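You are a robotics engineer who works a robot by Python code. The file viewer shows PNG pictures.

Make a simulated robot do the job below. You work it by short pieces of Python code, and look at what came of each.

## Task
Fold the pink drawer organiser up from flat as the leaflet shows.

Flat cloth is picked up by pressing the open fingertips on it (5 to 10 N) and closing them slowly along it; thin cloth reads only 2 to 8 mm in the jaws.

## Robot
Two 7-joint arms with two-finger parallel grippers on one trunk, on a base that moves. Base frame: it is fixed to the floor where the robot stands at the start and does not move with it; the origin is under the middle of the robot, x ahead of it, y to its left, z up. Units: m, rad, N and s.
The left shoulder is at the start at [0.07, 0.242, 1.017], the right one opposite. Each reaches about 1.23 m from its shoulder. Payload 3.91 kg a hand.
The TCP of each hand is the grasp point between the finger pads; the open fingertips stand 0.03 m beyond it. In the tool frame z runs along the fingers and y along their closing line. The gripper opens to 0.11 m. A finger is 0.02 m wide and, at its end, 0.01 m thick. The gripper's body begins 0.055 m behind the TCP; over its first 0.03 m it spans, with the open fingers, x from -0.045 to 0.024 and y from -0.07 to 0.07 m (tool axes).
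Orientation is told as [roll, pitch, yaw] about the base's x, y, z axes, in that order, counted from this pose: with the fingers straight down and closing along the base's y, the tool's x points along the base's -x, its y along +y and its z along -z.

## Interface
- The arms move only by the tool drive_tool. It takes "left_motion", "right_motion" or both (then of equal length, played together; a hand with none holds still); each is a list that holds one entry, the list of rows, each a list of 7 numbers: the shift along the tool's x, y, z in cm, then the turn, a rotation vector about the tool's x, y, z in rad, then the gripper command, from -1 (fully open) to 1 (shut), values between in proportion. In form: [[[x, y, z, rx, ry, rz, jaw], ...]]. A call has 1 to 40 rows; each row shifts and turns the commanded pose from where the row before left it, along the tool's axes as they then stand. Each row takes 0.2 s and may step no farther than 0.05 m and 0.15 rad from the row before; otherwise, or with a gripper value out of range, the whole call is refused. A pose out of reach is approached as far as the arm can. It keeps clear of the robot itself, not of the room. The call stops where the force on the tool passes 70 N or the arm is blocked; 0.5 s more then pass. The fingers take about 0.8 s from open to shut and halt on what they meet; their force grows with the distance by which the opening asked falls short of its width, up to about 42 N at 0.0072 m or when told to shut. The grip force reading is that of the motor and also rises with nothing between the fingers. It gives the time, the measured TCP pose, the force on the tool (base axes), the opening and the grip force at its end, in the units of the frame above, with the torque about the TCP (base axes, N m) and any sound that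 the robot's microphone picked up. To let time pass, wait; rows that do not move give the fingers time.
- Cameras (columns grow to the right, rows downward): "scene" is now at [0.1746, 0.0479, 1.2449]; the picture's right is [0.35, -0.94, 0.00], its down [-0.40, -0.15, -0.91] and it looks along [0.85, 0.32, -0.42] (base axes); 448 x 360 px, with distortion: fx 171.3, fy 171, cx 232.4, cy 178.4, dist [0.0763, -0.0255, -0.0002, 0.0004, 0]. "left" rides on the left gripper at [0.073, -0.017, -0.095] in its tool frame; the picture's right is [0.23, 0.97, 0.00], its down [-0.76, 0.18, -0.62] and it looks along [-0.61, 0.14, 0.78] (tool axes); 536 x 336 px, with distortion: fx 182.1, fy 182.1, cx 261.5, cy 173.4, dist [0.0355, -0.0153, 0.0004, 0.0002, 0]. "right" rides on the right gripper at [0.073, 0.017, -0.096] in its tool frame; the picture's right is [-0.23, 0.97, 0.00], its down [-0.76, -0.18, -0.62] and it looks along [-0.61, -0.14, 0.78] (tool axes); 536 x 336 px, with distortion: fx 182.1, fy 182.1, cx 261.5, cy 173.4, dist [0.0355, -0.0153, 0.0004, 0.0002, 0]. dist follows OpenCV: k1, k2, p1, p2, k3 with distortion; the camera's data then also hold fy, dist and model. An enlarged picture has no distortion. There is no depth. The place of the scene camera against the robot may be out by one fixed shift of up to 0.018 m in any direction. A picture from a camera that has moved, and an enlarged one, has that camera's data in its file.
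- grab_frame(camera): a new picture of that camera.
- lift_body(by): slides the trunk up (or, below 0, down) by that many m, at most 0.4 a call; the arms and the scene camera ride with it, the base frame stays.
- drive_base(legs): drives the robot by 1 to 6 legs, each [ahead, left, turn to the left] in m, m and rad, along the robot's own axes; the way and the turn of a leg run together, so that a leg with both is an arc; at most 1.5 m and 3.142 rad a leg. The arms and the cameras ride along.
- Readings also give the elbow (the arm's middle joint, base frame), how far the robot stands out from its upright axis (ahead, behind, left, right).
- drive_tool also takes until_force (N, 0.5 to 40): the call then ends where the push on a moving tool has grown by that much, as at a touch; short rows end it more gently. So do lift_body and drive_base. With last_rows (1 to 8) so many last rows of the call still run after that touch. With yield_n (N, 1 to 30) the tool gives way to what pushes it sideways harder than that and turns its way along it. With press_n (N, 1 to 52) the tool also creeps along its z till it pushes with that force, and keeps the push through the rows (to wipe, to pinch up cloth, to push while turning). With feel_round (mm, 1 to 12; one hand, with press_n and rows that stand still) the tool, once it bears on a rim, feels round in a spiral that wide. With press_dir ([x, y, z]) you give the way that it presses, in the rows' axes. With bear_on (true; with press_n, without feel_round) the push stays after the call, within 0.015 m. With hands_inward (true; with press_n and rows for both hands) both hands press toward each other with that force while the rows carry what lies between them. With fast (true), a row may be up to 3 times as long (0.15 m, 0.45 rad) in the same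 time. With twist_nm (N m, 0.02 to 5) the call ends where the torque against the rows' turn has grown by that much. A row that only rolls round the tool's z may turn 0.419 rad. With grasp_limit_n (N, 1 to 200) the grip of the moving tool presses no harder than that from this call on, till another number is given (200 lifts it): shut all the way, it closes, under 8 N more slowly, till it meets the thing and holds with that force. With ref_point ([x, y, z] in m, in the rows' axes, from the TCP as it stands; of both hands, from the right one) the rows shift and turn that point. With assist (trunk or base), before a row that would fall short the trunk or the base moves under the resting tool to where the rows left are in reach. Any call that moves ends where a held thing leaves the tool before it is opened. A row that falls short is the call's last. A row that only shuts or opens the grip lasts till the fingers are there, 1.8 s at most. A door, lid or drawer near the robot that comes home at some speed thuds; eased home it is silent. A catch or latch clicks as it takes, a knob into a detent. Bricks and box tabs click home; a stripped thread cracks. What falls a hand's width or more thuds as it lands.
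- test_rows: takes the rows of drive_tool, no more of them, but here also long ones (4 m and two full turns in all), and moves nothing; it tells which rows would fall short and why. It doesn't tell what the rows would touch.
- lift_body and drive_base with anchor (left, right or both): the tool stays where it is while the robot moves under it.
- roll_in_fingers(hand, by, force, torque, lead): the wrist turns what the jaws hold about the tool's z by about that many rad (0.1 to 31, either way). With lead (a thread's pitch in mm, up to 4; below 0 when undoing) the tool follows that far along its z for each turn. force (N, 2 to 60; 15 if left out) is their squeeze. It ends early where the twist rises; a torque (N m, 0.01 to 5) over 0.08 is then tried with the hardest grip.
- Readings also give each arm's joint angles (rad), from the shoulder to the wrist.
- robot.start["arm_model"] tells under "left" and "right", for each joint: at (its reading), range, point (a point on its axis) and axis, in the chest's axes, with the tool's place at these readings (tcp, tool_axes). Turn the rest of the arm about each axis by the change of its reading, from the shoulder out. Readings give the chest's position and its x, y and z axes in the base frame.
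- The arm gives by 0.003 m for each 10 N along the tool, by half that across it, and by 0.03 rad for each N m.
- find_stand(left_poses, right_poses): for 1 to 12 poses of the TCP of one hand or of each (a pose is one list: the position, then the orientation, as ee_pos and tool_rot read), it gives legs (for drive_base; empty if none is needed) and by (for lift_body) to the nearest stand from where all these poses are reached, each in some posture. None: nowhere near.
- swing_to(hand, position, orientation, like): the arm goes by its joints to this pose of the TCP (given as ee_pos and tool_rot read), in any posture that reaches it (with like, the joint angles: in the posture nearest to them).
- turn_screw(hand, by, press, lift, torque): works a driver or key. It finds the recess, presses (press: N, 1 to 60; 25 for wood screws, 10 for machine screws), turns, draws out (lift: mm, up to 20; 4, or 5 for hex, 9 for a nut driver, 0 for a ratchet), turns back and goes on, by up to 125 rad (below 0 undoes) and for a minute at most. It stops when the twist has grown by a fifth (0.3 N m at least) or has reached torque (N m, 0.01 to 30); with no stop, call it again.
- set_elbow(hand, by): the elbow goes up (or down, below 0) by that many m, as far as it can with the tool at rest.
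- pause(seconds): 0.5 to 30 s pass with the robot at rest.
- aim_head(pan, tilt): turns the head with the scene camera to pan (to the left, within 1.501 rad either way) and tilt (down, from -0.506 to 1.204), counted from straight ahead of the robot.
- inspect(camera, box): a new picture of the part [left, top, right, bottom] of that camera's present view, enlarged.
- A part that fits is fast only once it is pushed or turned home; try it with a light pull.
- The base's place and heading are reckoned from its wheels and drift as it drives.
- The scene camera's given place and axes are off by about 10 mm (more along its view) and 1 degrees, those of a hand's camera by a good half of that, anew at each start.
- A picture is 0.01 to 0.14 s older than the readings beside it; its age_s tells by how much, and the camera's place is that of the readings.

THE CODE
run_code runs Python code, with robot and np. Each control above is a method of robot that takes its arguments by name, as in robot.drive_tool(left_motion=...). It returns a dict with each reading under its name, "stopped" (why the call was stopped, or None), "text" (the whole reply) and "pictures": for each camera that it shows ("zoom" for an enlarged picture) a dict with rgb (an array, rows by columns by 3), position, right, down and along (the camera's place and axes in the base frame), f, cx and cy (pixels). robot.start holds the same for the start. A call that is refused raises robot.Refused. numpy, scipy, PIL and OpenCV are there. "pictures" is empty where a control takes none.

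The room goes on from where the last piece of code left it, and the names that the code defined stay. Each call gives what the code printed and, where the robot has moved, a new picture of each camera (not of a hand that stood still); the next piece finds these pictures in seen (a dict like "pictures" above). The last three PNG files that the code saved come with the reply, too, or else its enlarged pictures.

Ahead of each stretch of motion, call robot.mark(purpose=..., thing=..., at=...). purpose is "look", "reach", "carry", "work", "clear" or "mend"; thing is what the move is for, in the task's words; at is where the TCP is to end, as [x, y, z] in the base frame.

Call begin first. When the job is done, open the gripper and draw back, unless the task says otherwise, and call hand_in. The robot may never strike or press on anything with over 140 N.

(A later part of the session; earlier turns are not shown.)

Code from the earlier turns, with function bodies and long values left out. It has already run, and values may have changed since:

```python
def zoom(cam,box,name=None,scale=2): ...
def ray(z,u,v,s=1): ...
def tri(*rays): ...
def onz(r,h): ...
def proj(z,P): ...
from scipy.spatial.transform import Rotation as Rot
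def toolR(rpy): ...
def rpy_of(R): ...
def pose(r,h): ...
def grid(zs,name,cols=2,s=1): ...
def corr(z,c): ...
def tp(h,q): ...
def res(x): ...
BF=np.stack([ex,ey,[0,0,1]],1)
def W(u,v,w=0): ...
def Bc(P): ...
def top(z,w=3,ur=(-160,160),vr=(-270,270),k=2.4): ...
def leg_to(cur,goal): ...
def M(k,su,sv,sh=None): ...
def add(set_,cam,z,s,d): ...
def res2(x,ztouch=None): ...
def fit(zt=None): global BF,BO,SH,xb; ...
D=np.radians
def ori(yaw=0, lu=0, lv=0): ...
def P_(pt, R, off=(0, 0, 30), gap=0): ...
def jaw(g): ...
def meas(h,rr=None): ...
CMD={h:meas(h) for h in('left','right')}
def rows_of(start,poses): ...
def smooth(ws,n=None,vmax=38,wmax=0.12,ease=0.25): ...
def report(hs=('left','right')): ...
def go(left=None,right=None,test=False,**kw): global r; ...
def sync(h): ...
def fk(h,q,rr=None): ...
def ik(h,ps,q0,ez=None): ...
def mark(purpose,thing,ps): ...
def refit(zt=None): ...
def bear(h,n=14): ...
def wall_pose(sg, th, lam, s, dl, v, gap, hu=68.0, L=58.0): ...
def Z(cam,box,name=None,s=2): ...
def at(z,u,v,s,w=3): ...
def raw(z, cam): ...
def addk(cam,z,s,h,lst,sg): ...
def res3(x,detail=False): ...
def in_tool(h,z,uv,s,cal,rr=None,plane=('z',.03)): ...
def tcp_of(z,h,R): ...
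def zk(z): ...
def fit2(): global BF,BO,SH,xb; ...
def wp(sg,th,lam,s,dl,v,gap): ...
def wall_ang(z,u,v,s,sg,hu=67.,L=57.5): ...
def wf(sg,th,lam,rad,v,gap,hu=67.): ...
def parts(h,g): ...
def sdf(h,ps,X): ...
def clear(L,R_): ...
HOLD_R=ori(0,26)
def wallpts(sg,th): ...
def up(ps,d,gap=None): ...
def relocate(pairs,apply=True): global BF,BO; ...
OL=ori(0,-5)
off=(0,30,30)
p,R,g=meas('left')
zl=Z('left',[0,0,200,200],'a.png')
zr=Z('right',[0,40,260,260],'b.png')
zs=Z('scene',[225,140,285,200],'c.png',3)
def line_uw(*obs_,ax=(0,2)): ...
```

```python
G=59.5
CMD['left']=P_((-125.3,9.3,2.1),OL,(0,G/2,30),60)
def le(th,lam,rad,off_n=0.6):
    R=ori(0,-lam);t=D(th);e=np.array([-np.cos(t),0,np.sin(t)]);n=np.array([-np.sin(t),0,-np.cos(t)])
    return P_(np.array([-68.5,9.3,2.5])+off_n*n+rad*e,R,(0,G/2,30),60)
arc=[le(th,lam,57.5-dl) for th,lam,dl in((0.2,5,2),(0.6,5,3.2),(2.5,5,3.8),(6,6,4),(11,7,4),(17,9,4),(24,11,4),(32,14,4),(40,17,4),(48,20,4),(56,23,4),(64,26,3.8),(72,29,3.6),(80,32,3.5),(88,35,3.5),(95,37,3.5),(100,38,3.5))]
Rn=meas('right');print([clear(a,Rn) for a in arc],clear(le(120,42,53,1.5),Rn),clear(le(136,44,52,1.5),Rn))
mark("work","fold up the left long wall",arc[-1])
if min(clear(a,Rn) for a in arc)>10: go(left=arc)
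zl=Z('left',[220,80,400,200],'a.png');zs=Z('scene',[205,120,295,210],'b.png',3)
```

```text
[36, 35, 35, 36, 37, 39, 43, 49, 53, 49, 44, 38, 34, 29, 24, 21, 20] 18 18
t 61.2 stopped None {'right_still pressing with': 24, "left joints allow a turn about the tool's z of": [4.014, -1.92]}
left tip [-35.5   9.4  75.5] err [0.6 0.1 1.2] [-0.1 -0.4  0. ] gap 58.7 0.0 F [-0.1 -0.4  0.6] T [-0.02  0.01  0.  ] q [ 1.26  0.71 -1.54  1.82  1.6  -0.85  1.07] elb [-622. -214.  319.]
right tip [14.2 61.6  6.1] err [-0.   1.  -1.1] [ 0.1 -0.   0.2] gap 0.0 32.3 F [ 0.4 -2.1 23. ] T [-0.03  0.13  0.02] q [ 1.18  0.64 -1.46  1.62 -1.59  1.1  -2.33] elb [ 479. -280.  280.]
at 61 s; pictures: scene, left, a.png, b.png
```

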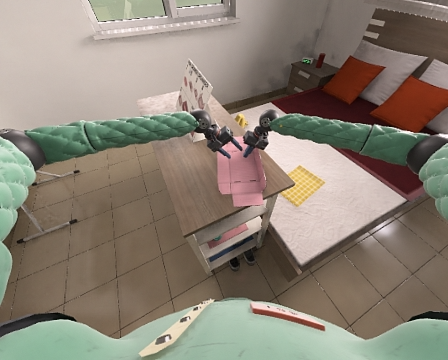

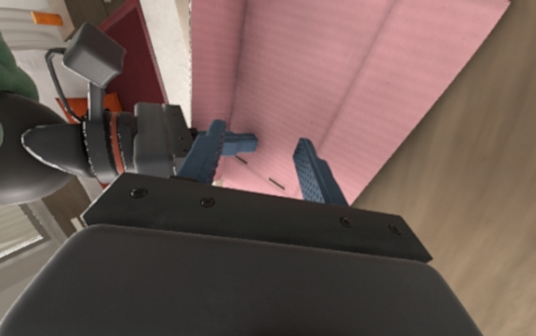

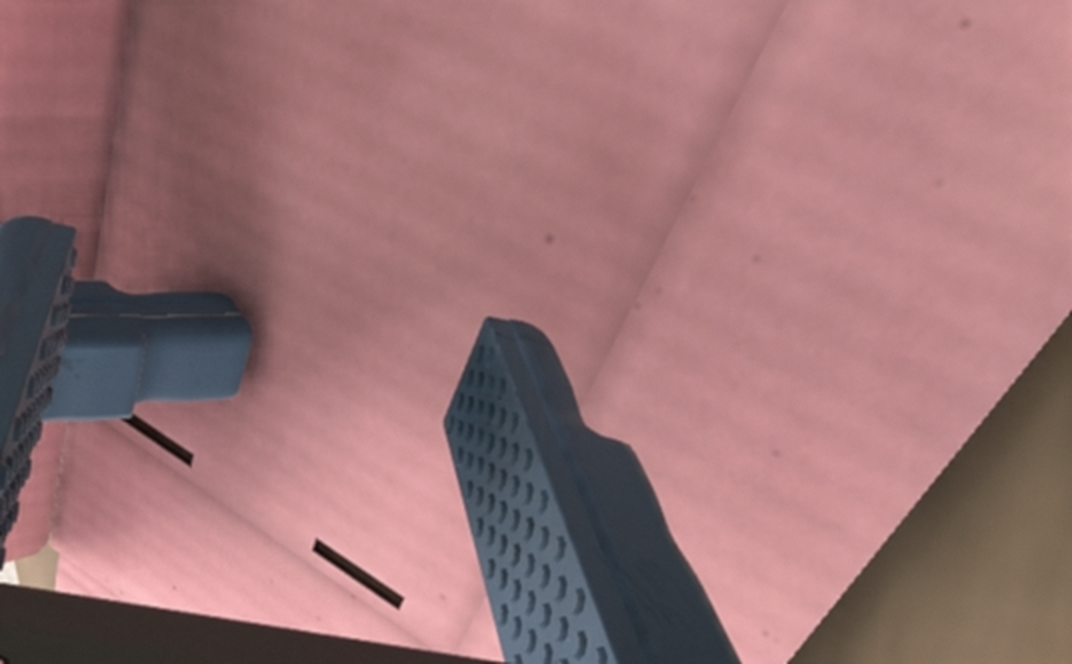

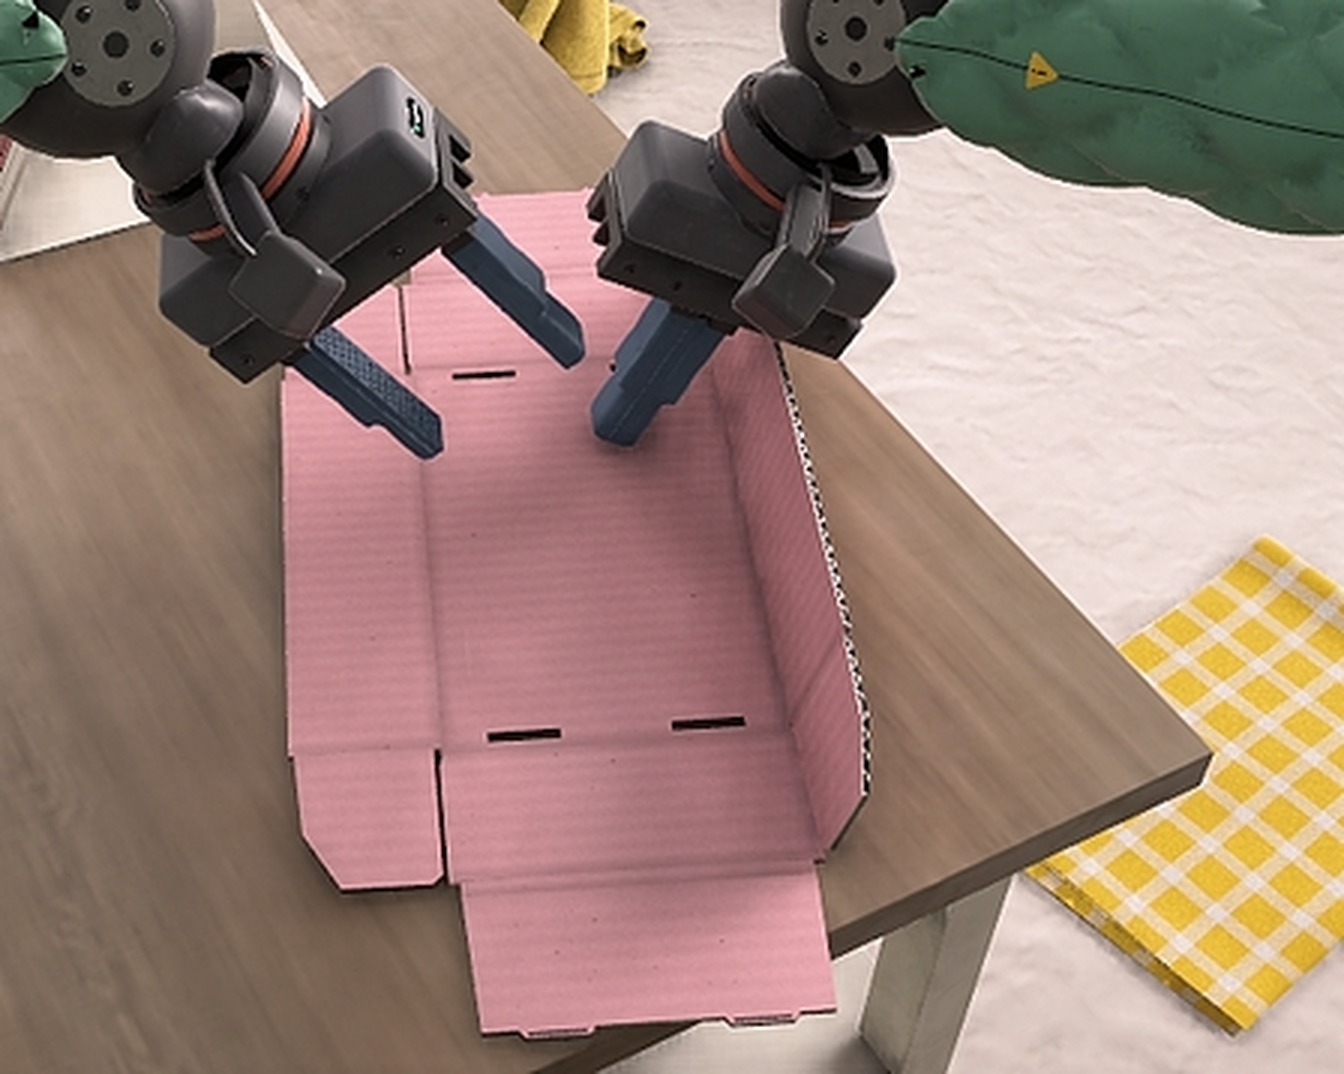

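```python
m=meas('right');CMD['right']=(m[0]+[0,0,-9.5],HOLD_R@np.eye(3),0);CMD['right']=(CMD['right'][0],m[1],0)
bk=(0,-10,30)
R1=up(CMD['right'],(0,0,14))
Rp=[up(CMD['right'],(0,0,7)),R1]+smooth([R1,P_((42,61,11),ori(0,17),bk,0),P_((61.5,61,7),ori(0,9),bk,0)],n=8)
Lp=smooth([CMD['left'],P_((-112,9,42),ori(0,-42),(0,25,30),50),P_((-136,9,12),ori(0,-45),(0,23,30),46)],n=10)
print([clear(a,b) for a,b in zip(Lp,Rp)],[round(sdf('right',b,wallpts(1,77)).min()) for b in Rp])
mark("mend","tip the blank to get under the left long wall",Rp[-1])
go(Lp,Rp)
zr=Z('right',[140,70,380,230],'a.png');zs=Z('scene',[205,120,295,210],'b.png',3)
p,R,g=meas('right');print(p+R@bk)
```

```text
[20, 28, 39, 52, 65, 78, 91, 104, 111, 114] [7, 14, 15, 20, 23, 20, 17, 12, 7, 5]
t 64.0 stopped None {"left joints allow a turn about the tool's z of": [3.665, -2.269], "right joints allow a turn about the tool's z of": [5.236, -0.698]}
left tip [-119.1    9.8   28.1] err [ 0.6  0.9 -0.2] [-0.1  0.   0. ] gap 48.1 0.0 F [0.7 0.2 0. ] T [-0.    0.01 -0.01] q [ 1.12  0.85 -1.48  1.82  1.74 -0.76  0.79] elb [-682. -274.  285.]
right tip [52.  60.4  7.1] err [ 0.2 -0.5 -1.4] [-0.1 -0.2 -0.1] gap 0.0 32.7 F [-0.7  0.8  0. ] T [ 0.01  0.01 -0.01] q [ 1.28  0.62 -1.57  1.64 -1.74  1.29 -2.19] elb [ 470. -259.  318.]
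[61.8541 60.4091  5.6105]
at 64 s; pictures: scene, right, left, a.png, b.png
```

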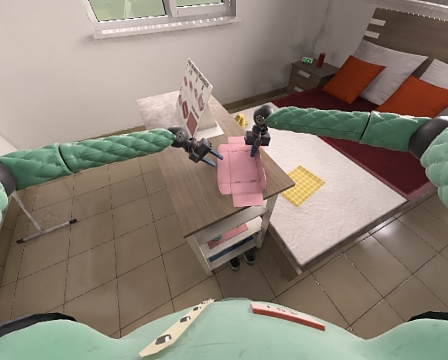

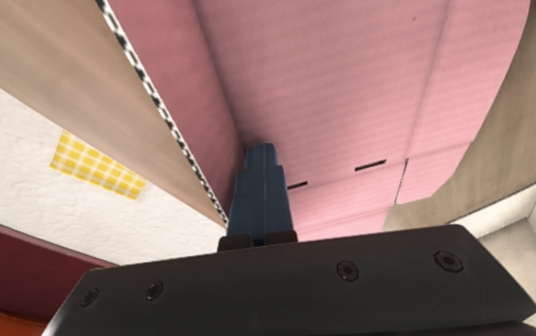

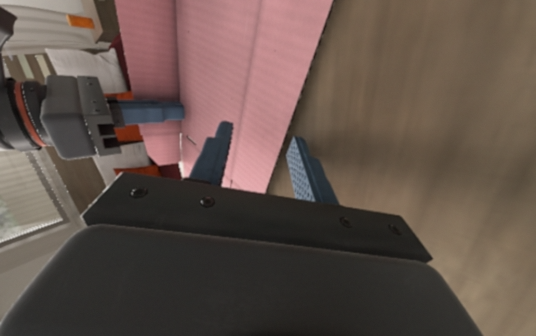

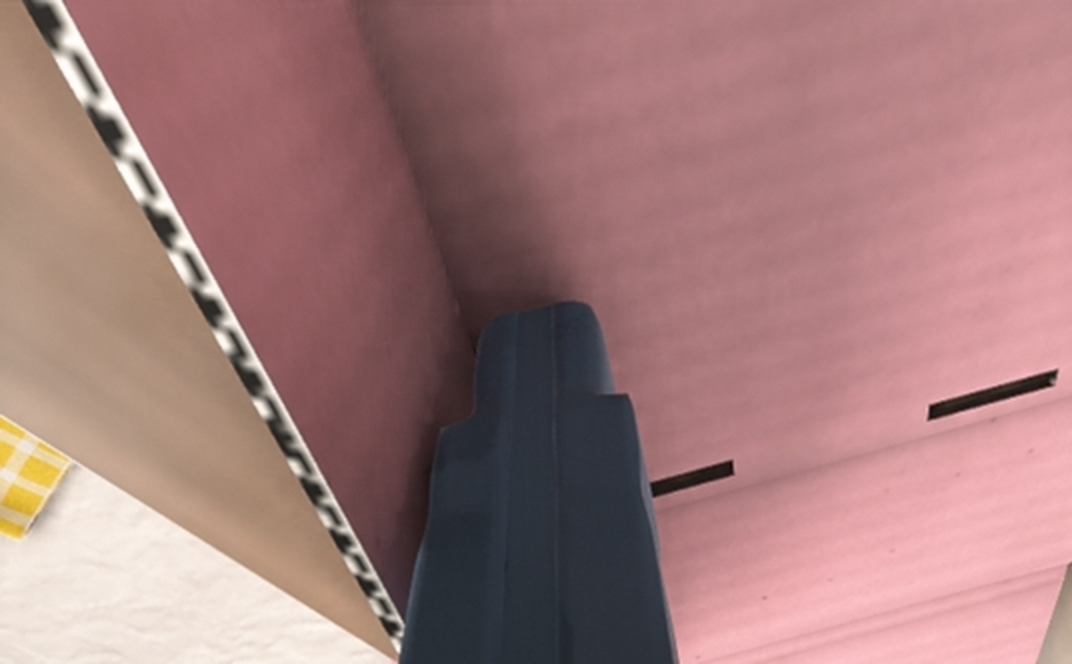

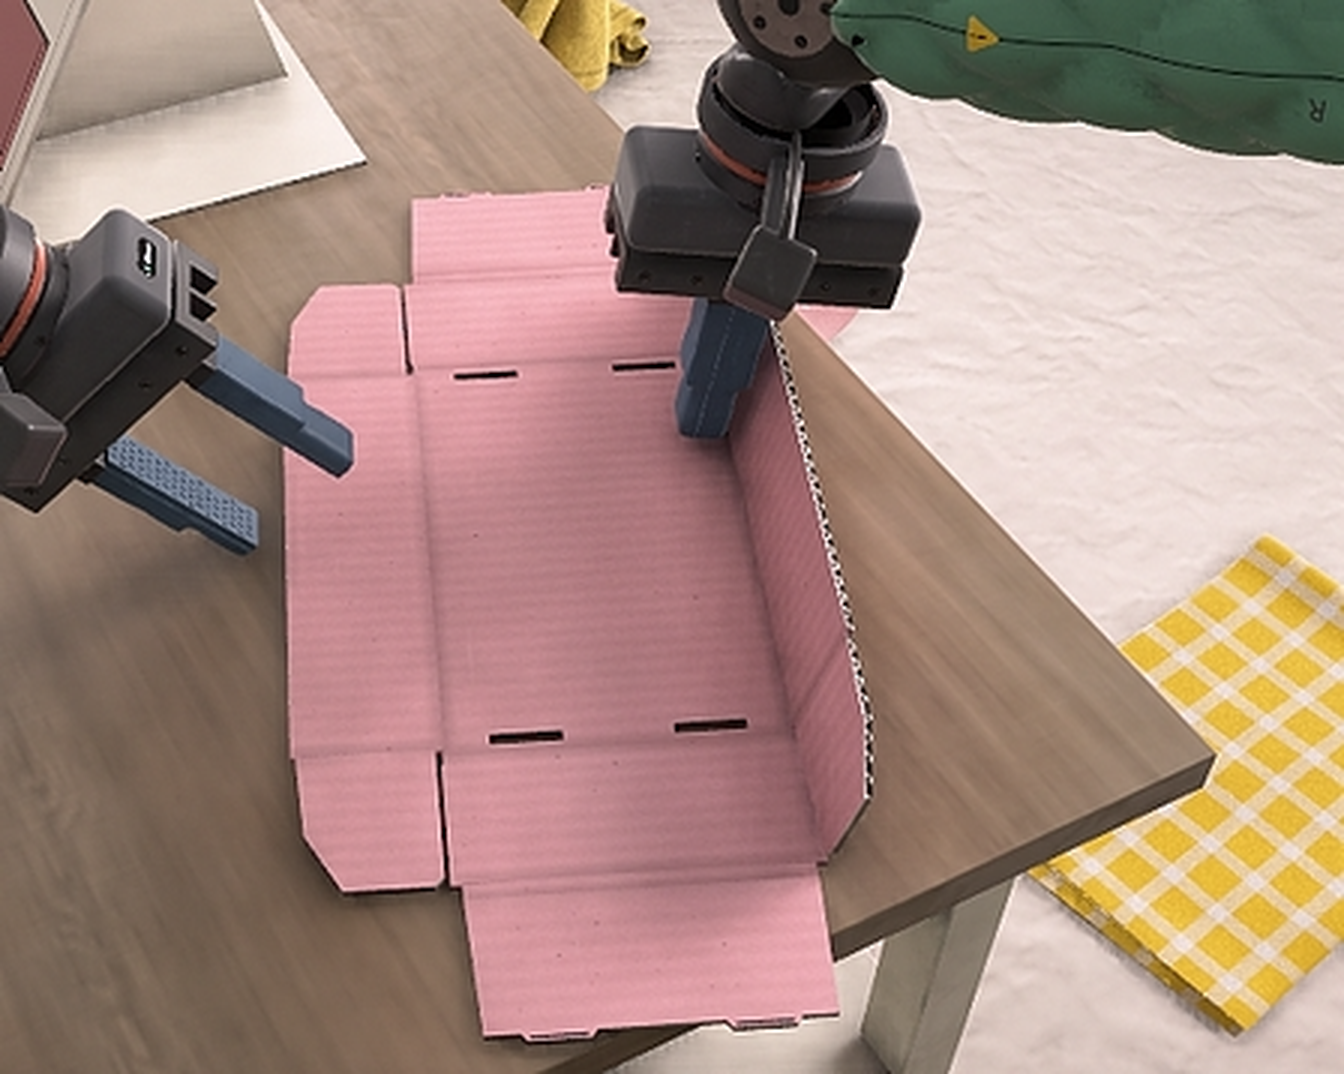

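```python
CMD['right']=up(CMD['right'],(0,0,-0.9))
go(right=smooth([CMD['right'],P_((62,61,0),ori(0,9),bk,0)],n=6,ease=0),until_force=1.5)
p,R,g=meas('right');print(p+R@bk)
CMD['right']=P_((62,61,4),ori(0,9),bk,0)
Rp=[P_((62,61,3.4),ori(0,9),bk,0)]+[P_((62,61,3.4+(0.02*(l-25) if l>25 else 0)),ori(0,l),bk,0) for l in(12,16,21,26,30,34,36)]
go(right=Rp)
zl=Z('left',[140,40,380,200],'a.png');zs=Z('scene',[205,120,295,210],'b.png',3)
```

```text
t 65.1 stopped stopped in row 3 (right hand): the force on the tool changed by as much as was asked; the commanded pose now lies on the row's line, as far along as the tool got {"right joints allow a turn about the tool's z of": [5.236, -0.698], 'stopped in row 3 (right hand)': "the force on the tool changed by as much as was asked; the commanded pose now lies on the row's line, as far along as the tool got"}
left tip [-119.     9.8   28. ] err [ 0.7  0.9 -0.3] [-0.1  0.   0. ] gap 48.1 0.0 F [-0.2  0.1  0.8] T [-0.01  0.02 -0.02] q [ 1.12  0.85 -1.48  1.82  1.74 -0.76  0.79] elb [-682. -274.  285.]
right tip [53.3 59.9  6.9] err [ 1.1 -1.1  5.4] [-0.1 -0.2 -0.1] gap 0.0 32.2 F [-0.3 -0.1  1.5] T [0.01 0.02 0.03] q [ 1.28  0.62 -1.57  1.63 -1.74  1.29 -2.2 ] elb [ 471. -261.  319.]
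[63.2227 59.8552  5.4105]
t 67.2 stopped None {"right joints allow a turn about the tool's z of": [6.283, -0.349]}
left tip [-119.5    9.6   28.1] err [ 0.3  0.6 -0.2] [-0.1  0.   0. ] gap 48.1 0.2 F [0.1 0.1 0.8] T [-0.01  0.02 -0.01] q [ 1.12  0.85 -1.48  1.82  1.74 -0.76  0.78] elb [-682. -274.  285.]
right tip [55.  59.6 11.3] err [ 0.9 -1.2  2. ] [-0.3 -0.6  0.1] gap 0.0 32.9 F [0.7 0.1 0.5] T [ 0.02  0.02 -0.01] q [ 1.1   0.72 -1.37  1.61 -1.44  1.05 -2.5 ] elb [ 514. -320.  265.]
at 67 s; pictures: scene, right, a.png, b.png
```

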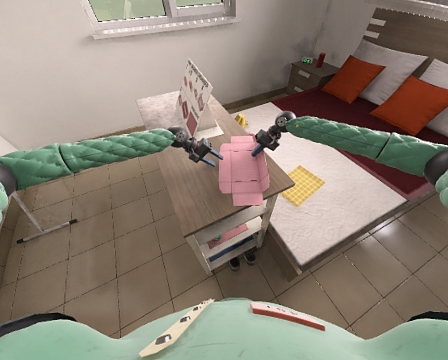

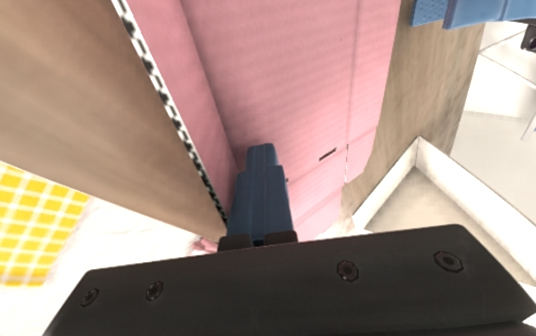

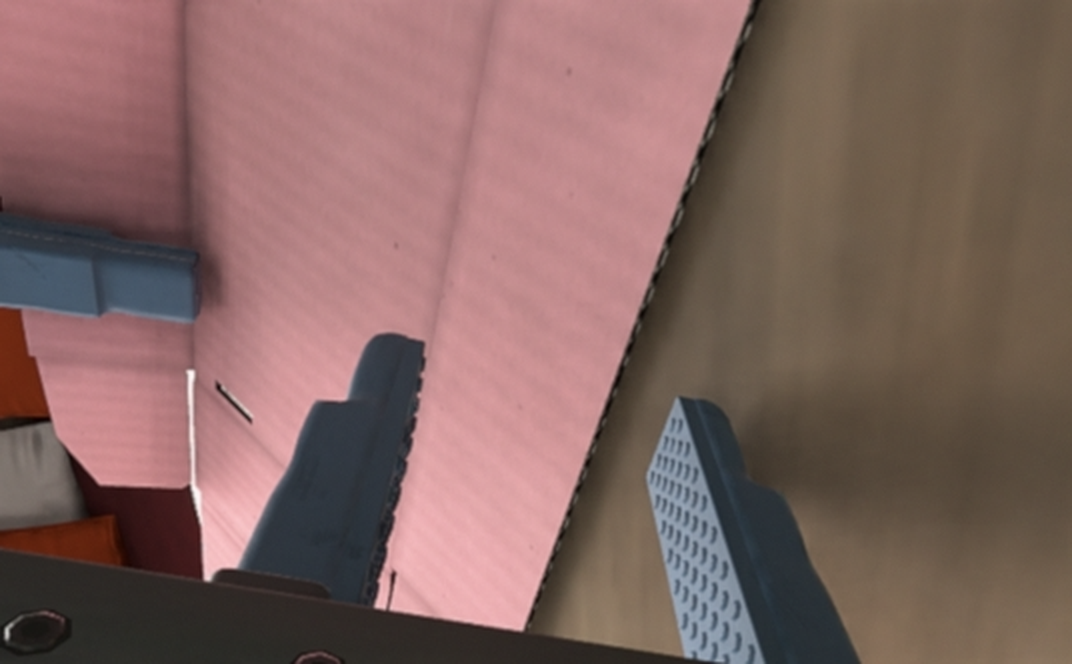

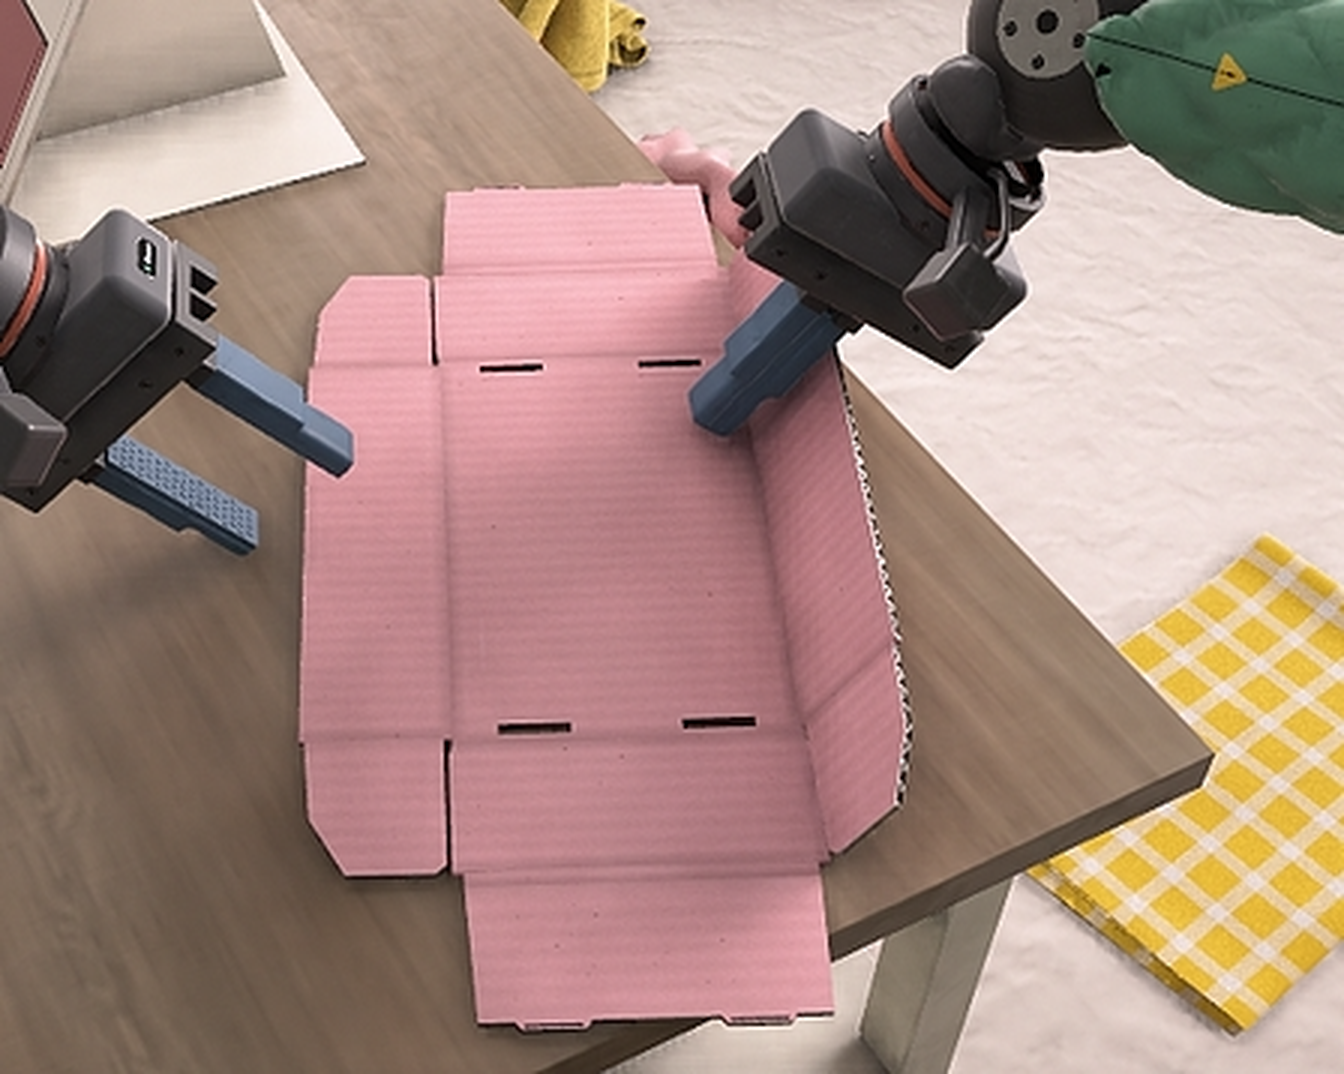

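```python
zr=Z('right',[220,20,440,210],'a.png')
```

```text
at 67 s; pictures: a.png
```

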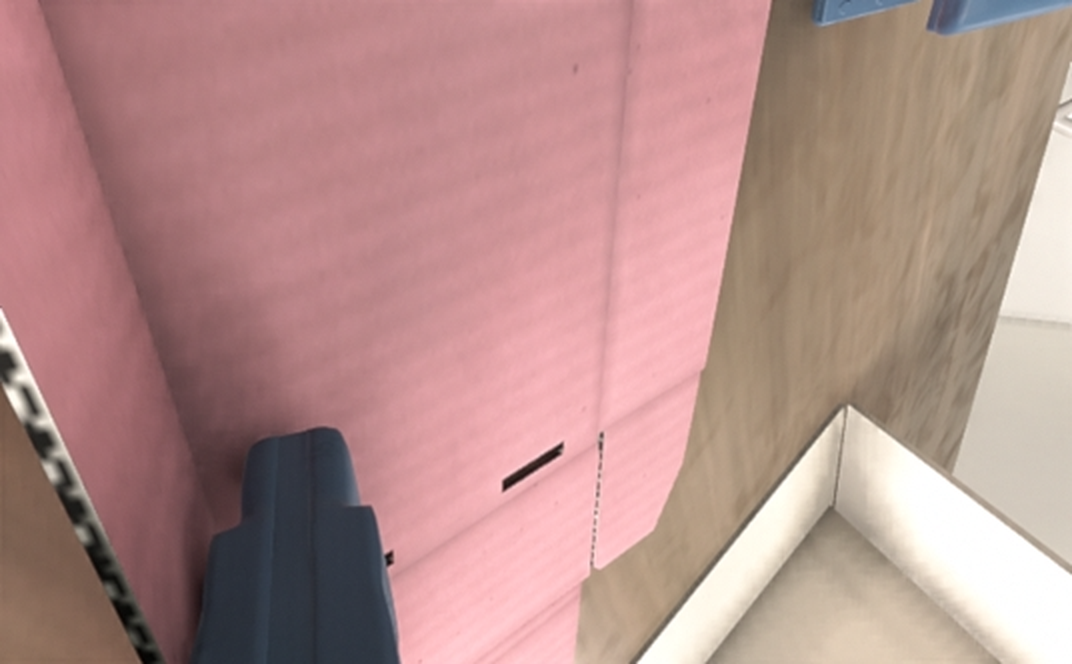

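```python
def T(*o):
    X,e=tri(*[ray(*a) for a in o]);return Bc(X).round(1),round(max(e)*1000,1)
print(T((zr,705,367,2),(zs,310,370,3)),T((zr,602,432,2),(zs,435,363,3),(zl,394,572,2)),T((zr,533,467,2),(zs,511,369,3)),T((zl,234,403,2),(zs,669,363,3)))
print(at(zs,719,722,3,4),at(zs,301,743,3,9),at(zl,610,400,2,9))
```

```text
(array([-112.6,  112.9,    3.4]), np.float64(1.2)) (array([-56.5, 111.4,   3.8]), np.float64(0.7)) (array([-23.5, 106.2,   2.8]), np.float64(0.9)) (array([ 46.6, 102.9,   3.9]), np.float64(0.9))
[  39.1 -102.1    4. ] [-119.7 -103.4    9. ] [-119.    10.8    9. ]
at 67 s; pictures: none, as the robot has not moved
```

```python
print(wall_ang(zs,872,520,3,1,72),wall_ang(zr,60,460,2,1,76))
Rp=[P_((u,61,w),ori(0,l),bk,0) for u,w,l in((63,3.4,38),(65,3.2,41),(67,3,44),(68,3,47),(68.5,3,48))]
go(right=Rp+[Rp[-1]]*3)
zr=Z('right',[220,20,440,210],'a.png');zs=Z('scene',[205,120,295,210],'b.png',3);zl=Z('left',[140,40,380,200],'c.png')
```

```text
(58.0, -45) (62.9, 17)
t 68.8 stopped None {'left_mean force': [-0.17, 0.27, 0.37], 'right_mean force': [-0.32, 0.17, 1.98], "right joints allow a turn about the tool's z of": [6.283, -0.349]}
left tip [-119.4    9.6   28. ] err [ 0.4  0.6 -0.3] [-0.1  0.   0. ] gap 48.1 0.1 F [ 0.  -0.2  0.5] T [-0.03  0.04 -0.02] q [ 1.12  0.85 -1.48  1.82  1.74 -0.76  0.78] elb [-683. -271.  287.]
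right tip [64.  60.6 12.3] err [ 2.  -0.3  2.2] [-0.1 -0.7  0.2] gap 0.0 32.0 F [-0.8  0.3  2.1] T [ 0.    0.   -0.04] q [ 1.    0.75 -1.27  1.57 -1.25  0.99 -2.69] elb [ 524. -348.  232.]
at 69 s; pictures: scene, right, a.png, b.png, c.png
```

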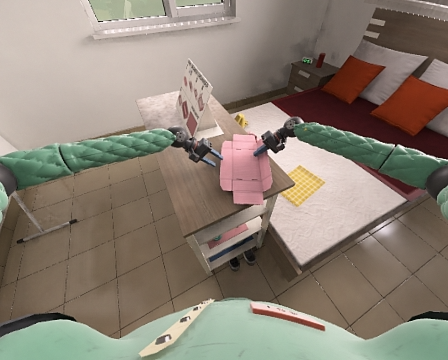

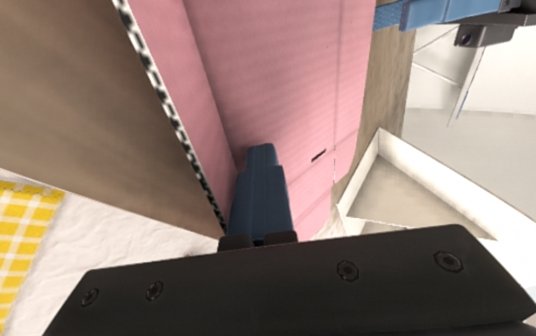

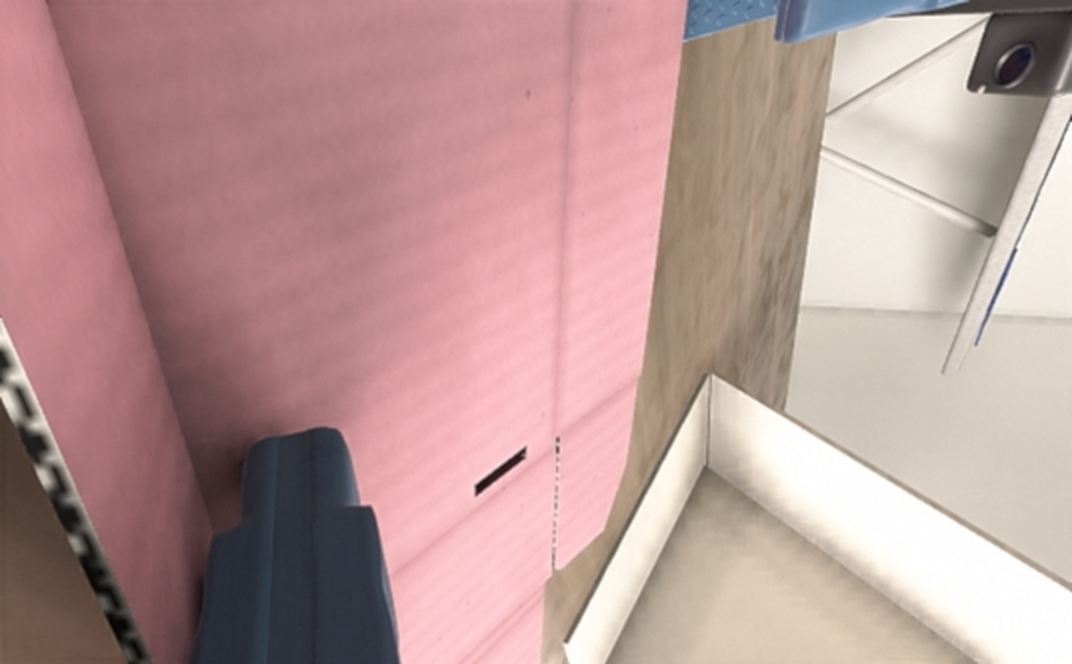

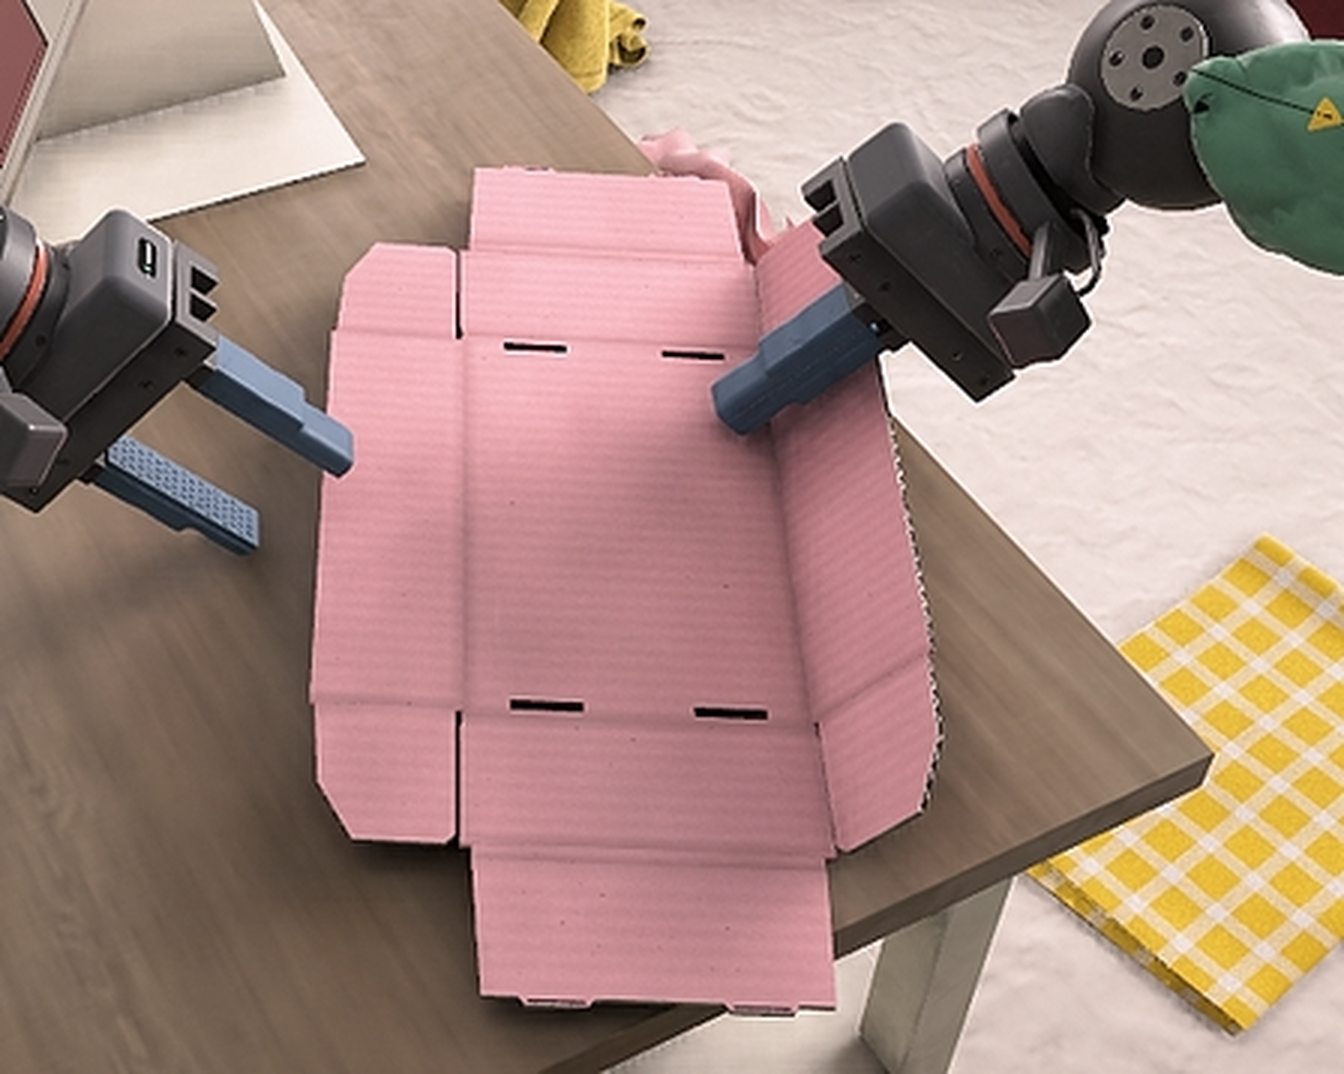

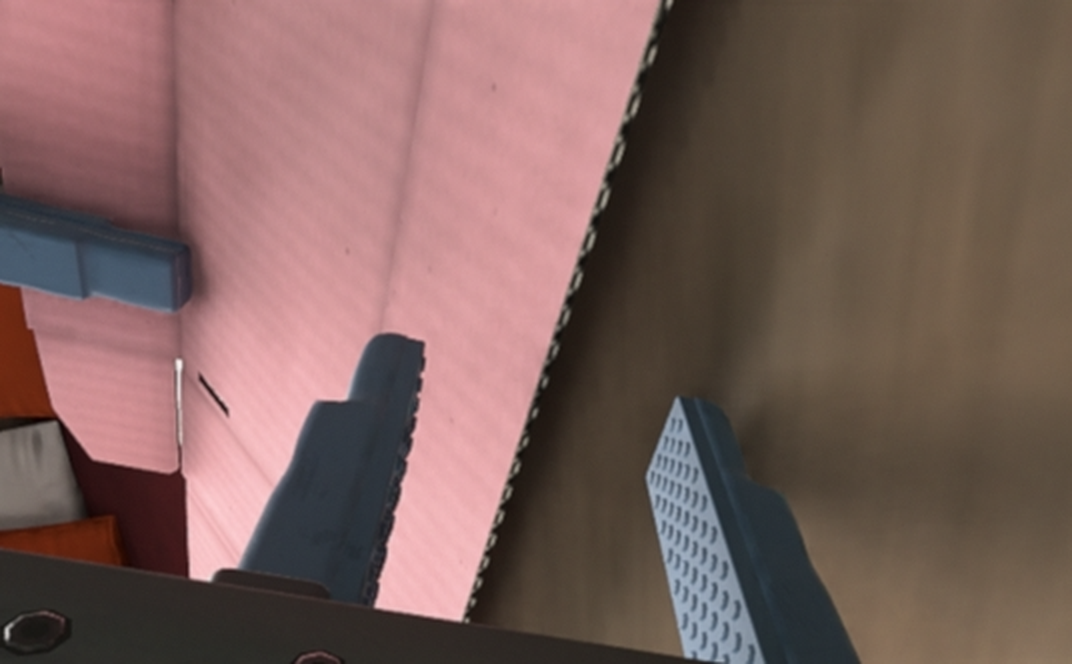

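```python
a1=T((zr,639,376,2),(zs,332,331,3));a2=T((zr,501,472,2),(zs,535,348,3));a3=T((zl,214,394,2),(zs,693,355,3));print(a1,a2,a3)
print(at(zs,731,713,3,a3[0][2]),at(zs,310,700,3,a1[0][2]),at(zl,532,400,2,a1[0][2]))
relocate([(a1[0],M('w',-1,1)+[1,0,0]),(a2[0],M('s',-1,1)),(a3[0],M('s',1,1)),(at(zs,731,713,3,a3[0][2]),M('s',1,-1)),(at(zs,547,706,3,a2[0][2]),M('s',-1,-1)),(at(zs,310,700,3,a1[0][2]),M('w',-1,-1)+[1,0,0])])
report()
```

```text
(array([-101.5,  119.9,   18.3]), np.float64(0.7)) (array([-12.4, 109.2,  11.3]), np.float64(0.8)) (array([ 57.4, 104.3,   6.3]), np.float64(0.9))
[  43.9 -100.1    6.3] [-115.3  -90.6   18.3] [-105.6   16.    18.3]
shift [15.4  5.1] turn deg -3.99 res [[1.1, -1.0], [-0.0, 0.1], [0.0, 0.1], [-0.7, 1.0], [-0.6, 0.8], [0.2, -0.9]]
t 68.8 stopped None {'left_mean force': [-0.17, 0.27, 0.37], 'right_mean force': [-0.32, 0.17, 1.98], "right joints allow a turn about the tool's z of": [6.283, -0.349]}
left tip [-134.8   -4.9   28. ] err [ 0.3  0.7 -0.3] [-0.1  0.   0. ] gap 48.1 0.1 F [ 0.  -0.2  0.5] T [-0.04  0.03 -0.02] q [ 1.12  0.85 -1.48  1.82  1.74 -0.76  0.78] elb [-678. -324.  287.]
right tip [44.7 58.7 12.3] err [ 2.  -0.2  2.2] [-0.  -0.7  0.2] gap 0.0 32.0 F [-0.9  0.3  2.1] T [ 0.    0.   -0.04] q [ 1.    0.75 -1.27  1.57 -1.25  0.99 -2.69] elb [ 532. -317.  232.]
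at 69 s; pictures: none, as the robot has not moved
```

```python
CMD['left']=up(CMD['left'],(0.3,0.5,-0.2))
Lp=smooth([CMD['left'],P_((-132,0,9.6),ori(0,-52),(0,24,30),46),P_((-113.5,6,9.6),ori(0,-52),(0,24,30),46)],n=7)
mark("reach","left long wall",Lp[-1])
go(left=Lp)
zl=Z('left',[220,80,400,200],'c.png')
c=CMD['right'];CMD['right']=(c[0]+[1.2,-0.3,1.2],Rot.from_rotvec([0,D(-0.6),0]).as_matrix()@c[1],0)
Rp=smooth([CMD['right'],P_((50,58,8),ori(0,38),bk,0),P_((38,58,12),ori(0,21),bk,0),P_((33,58,9),ori(0,18),bk,0),P_((33,58,3),ori(0,18),bk,0)],n=10)
mark("work","hold down the floor of the pink drawer organiser",Rp[-1])
go(right=Rp)
zr=Z('right',[220,20,440,210],'a.png');zs=Z('scene',[205,120,295,210],'b.png',3);zl=Z('left',[220,80,400,200],'c.png')
```

```text
t 70.6 stopped None {"left joints allow a turn about the tool's z of": [3.665, -2.967]}
left tip [-97.8   4.3  28.6] err [ 1.  -1.8  0.2] [-0.1  0.3  0.2] gap 48.1 0.2 F [-1.3 -0.1  0.7] T [0.02 0.07 0.  ] q [ 1.05  0.78 -1.4   1.74  1.88 -0.76  0.61] elb [-655. -319.  254.]
right tip [44.6 58.7 12.4] err [ 1.9 -0.2  2.3] [-0.  -0.7  0.2] gap 0.0 32.8 F [ 1.4 -0.5  1.9] T [-0.01 -0.04  0.04] q [ 1.    0.75 -1.27  1.57 -1.25  1.   -2.69] elb [ 529. -313.  234.]
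t 72.8 stopped None {"right joints allow a turn about the tool's z of": [5.236, -0.698]}
left tip [-96.7   5.   29.4] err [ 2.1 -1.1  0.9] [-0.1  0.1  0.2] gap 48.1 0.6 F [-0.9 -0.8 -1.1] T [-0.01 -0.01  0.  ] q [ 1.05  0.78 -1.4   1.74  1.88 -0.76  0.6 ] elb [-654. -314.  255.]
right tip [24.  56.3 10.2] err [ 0.7 -1.6  4.1] [-0.3  0.4 -0.1] gap 0.0 32.1 F [-0.9  2.6  5.4] T [0.09 0.02 0.04] q [ 1.23  0.66 -1.51  1.64 -1.67  1.18 -2.19] elb [ 489. -247.  298.]
at 73 s; pictures: scene, right, left, a.png, b.png, c.png
```

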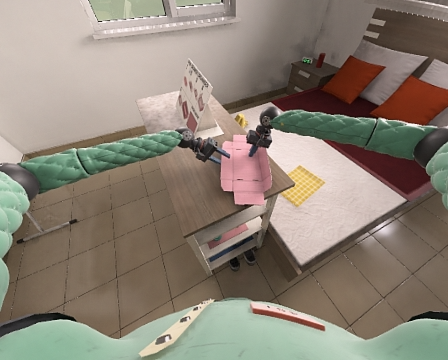

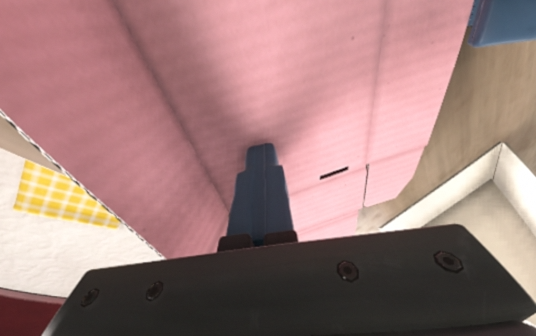

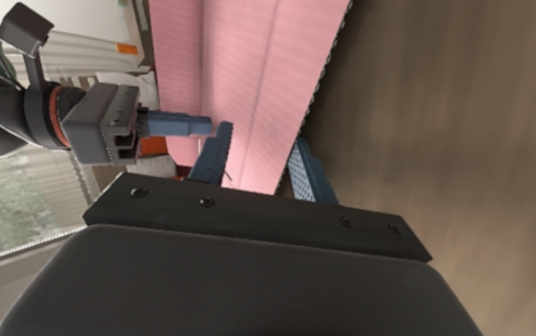

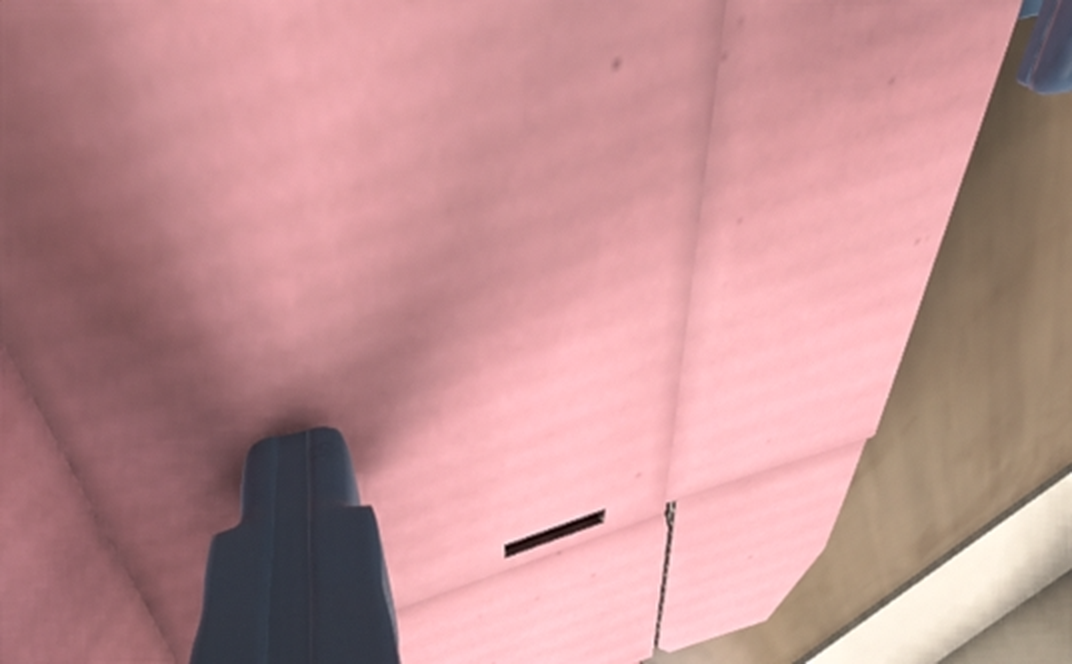

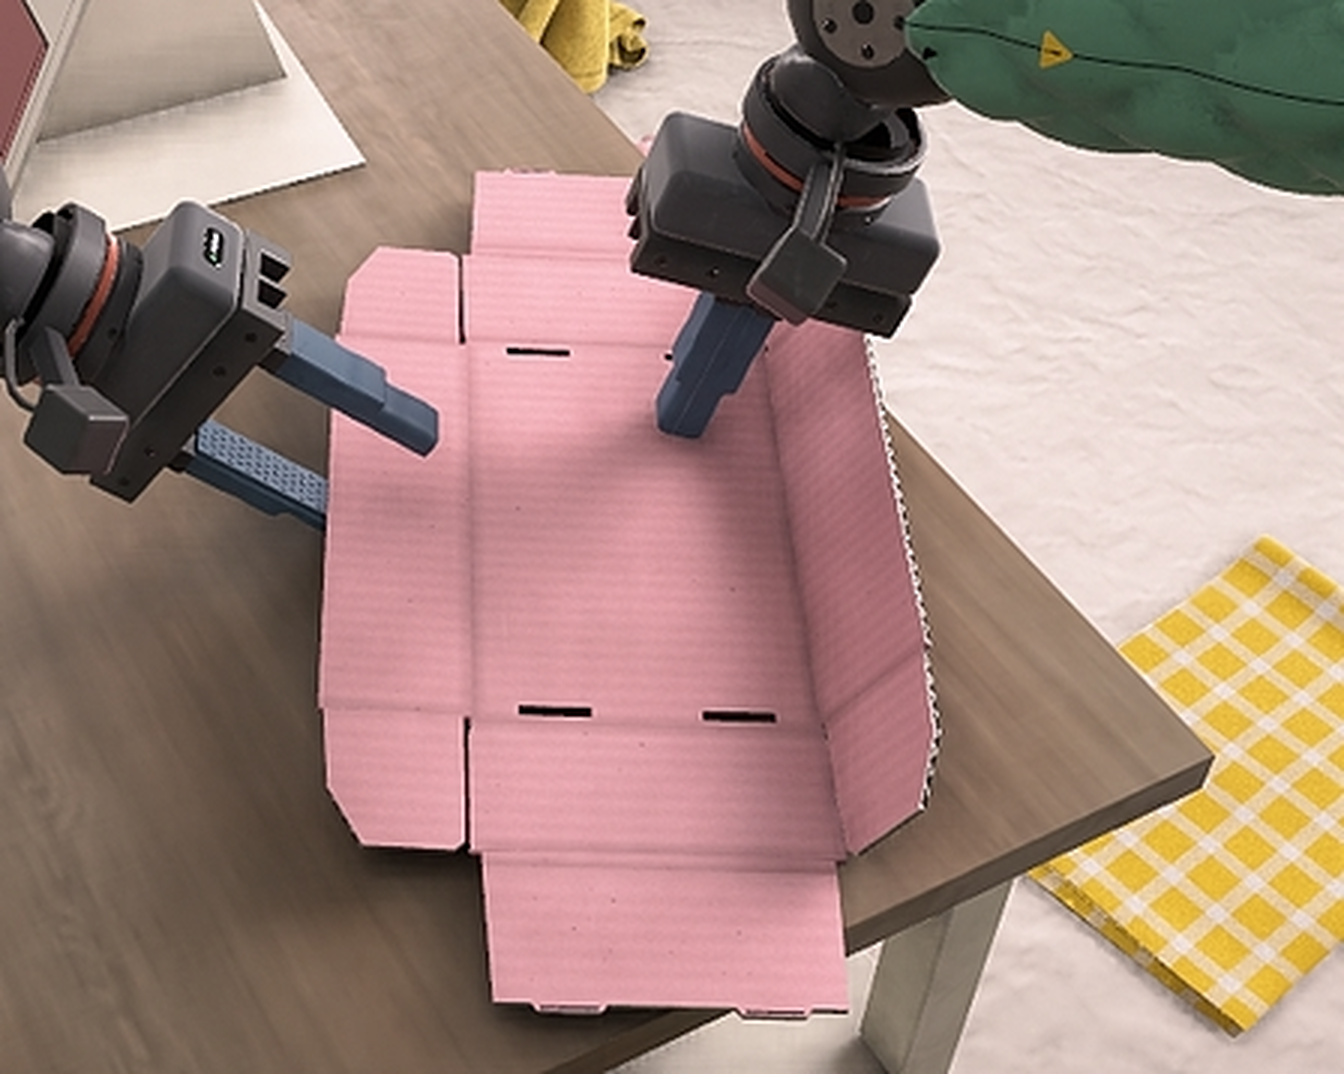

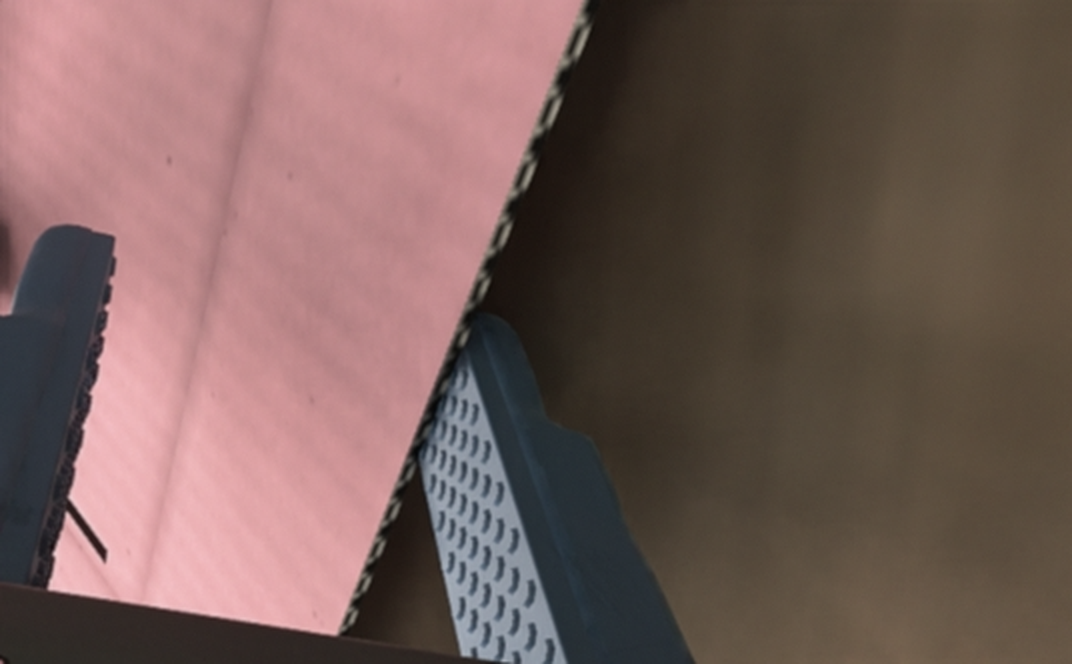

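```python
bear('right',24)
r=robot.pause(seconds=0.5);report()
zr=Z('right',[220,20,440,210],'a.png');zs=Z('scene',[205,120,295,210],'b.png',3);zl=Z('left',[220,80,400,200],'c.png')
```

```text
t 73.8 stopped None {'left_mean force': [-1.4, 0.31, -2.7], 'right_mean force': [1.07, -0.33, 15.54], 'right_still pressing with': 24, "right joints allow a turn about the tool's z of": [5.236, -0.698]}
left tip [-97.9   5.7  28.7] err [ 0.8 -0.2  0.2] [-0.1  0.1 -0.1] gap 45.3 2.0 F [-1.9 -0.  -3.5] T [-0.02  0.04 -0.02] q [ 1.05  0.78 -1.4   1.74  1.89 -0.77  0.6 ] elb [-651. -312.  254.]
right tip [23.  58.   7.3] err [-0.9  1.8 -2.9] [0. 0. 0.] gap 0.0 32.5 F [ 1.1 -0.8 18.5] T [-0.02 -0.02  0.02] q [ 1.22  0.65 -1.51  1.64 -1.67  1.17 -2.2 ] elb [ 491. -250.  298.]
t 74.3 stopped None {'left_mean force': [-1.26, 1.66, -4.22], 'right_mean force': [0.85, -1.67, 20.19], 'right_still pressing with': 24}
left tip [-97.7   5.7  28.6] err [ 1.  -0.3  0.1] [ 0.   0.1 -0.1] gap 45.5 1.8 F [-1.5  1.7 -5.1] T [ 0.04  0.06 -0.01] q [ 1.05  0.78 -1.4   1.74  1.89 -0.77  0.59] elb [-651. -312.  254.]
right tip [22.9 58.   6.9] err [ 0.   0.  -0.5] [ 0.   0.2 -0.1] gap 0.0 32.2 F [ 0.6 -2.  21.9] T [-0.03 -0.03  0.05] q [ 1.22  0.65 -1.51  1.64 -1.67  1.17 -2.2 ] elb [ 487. -250.  297.]
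at 74 s; pictures: scene, right, a.png, b.png, c.png
```

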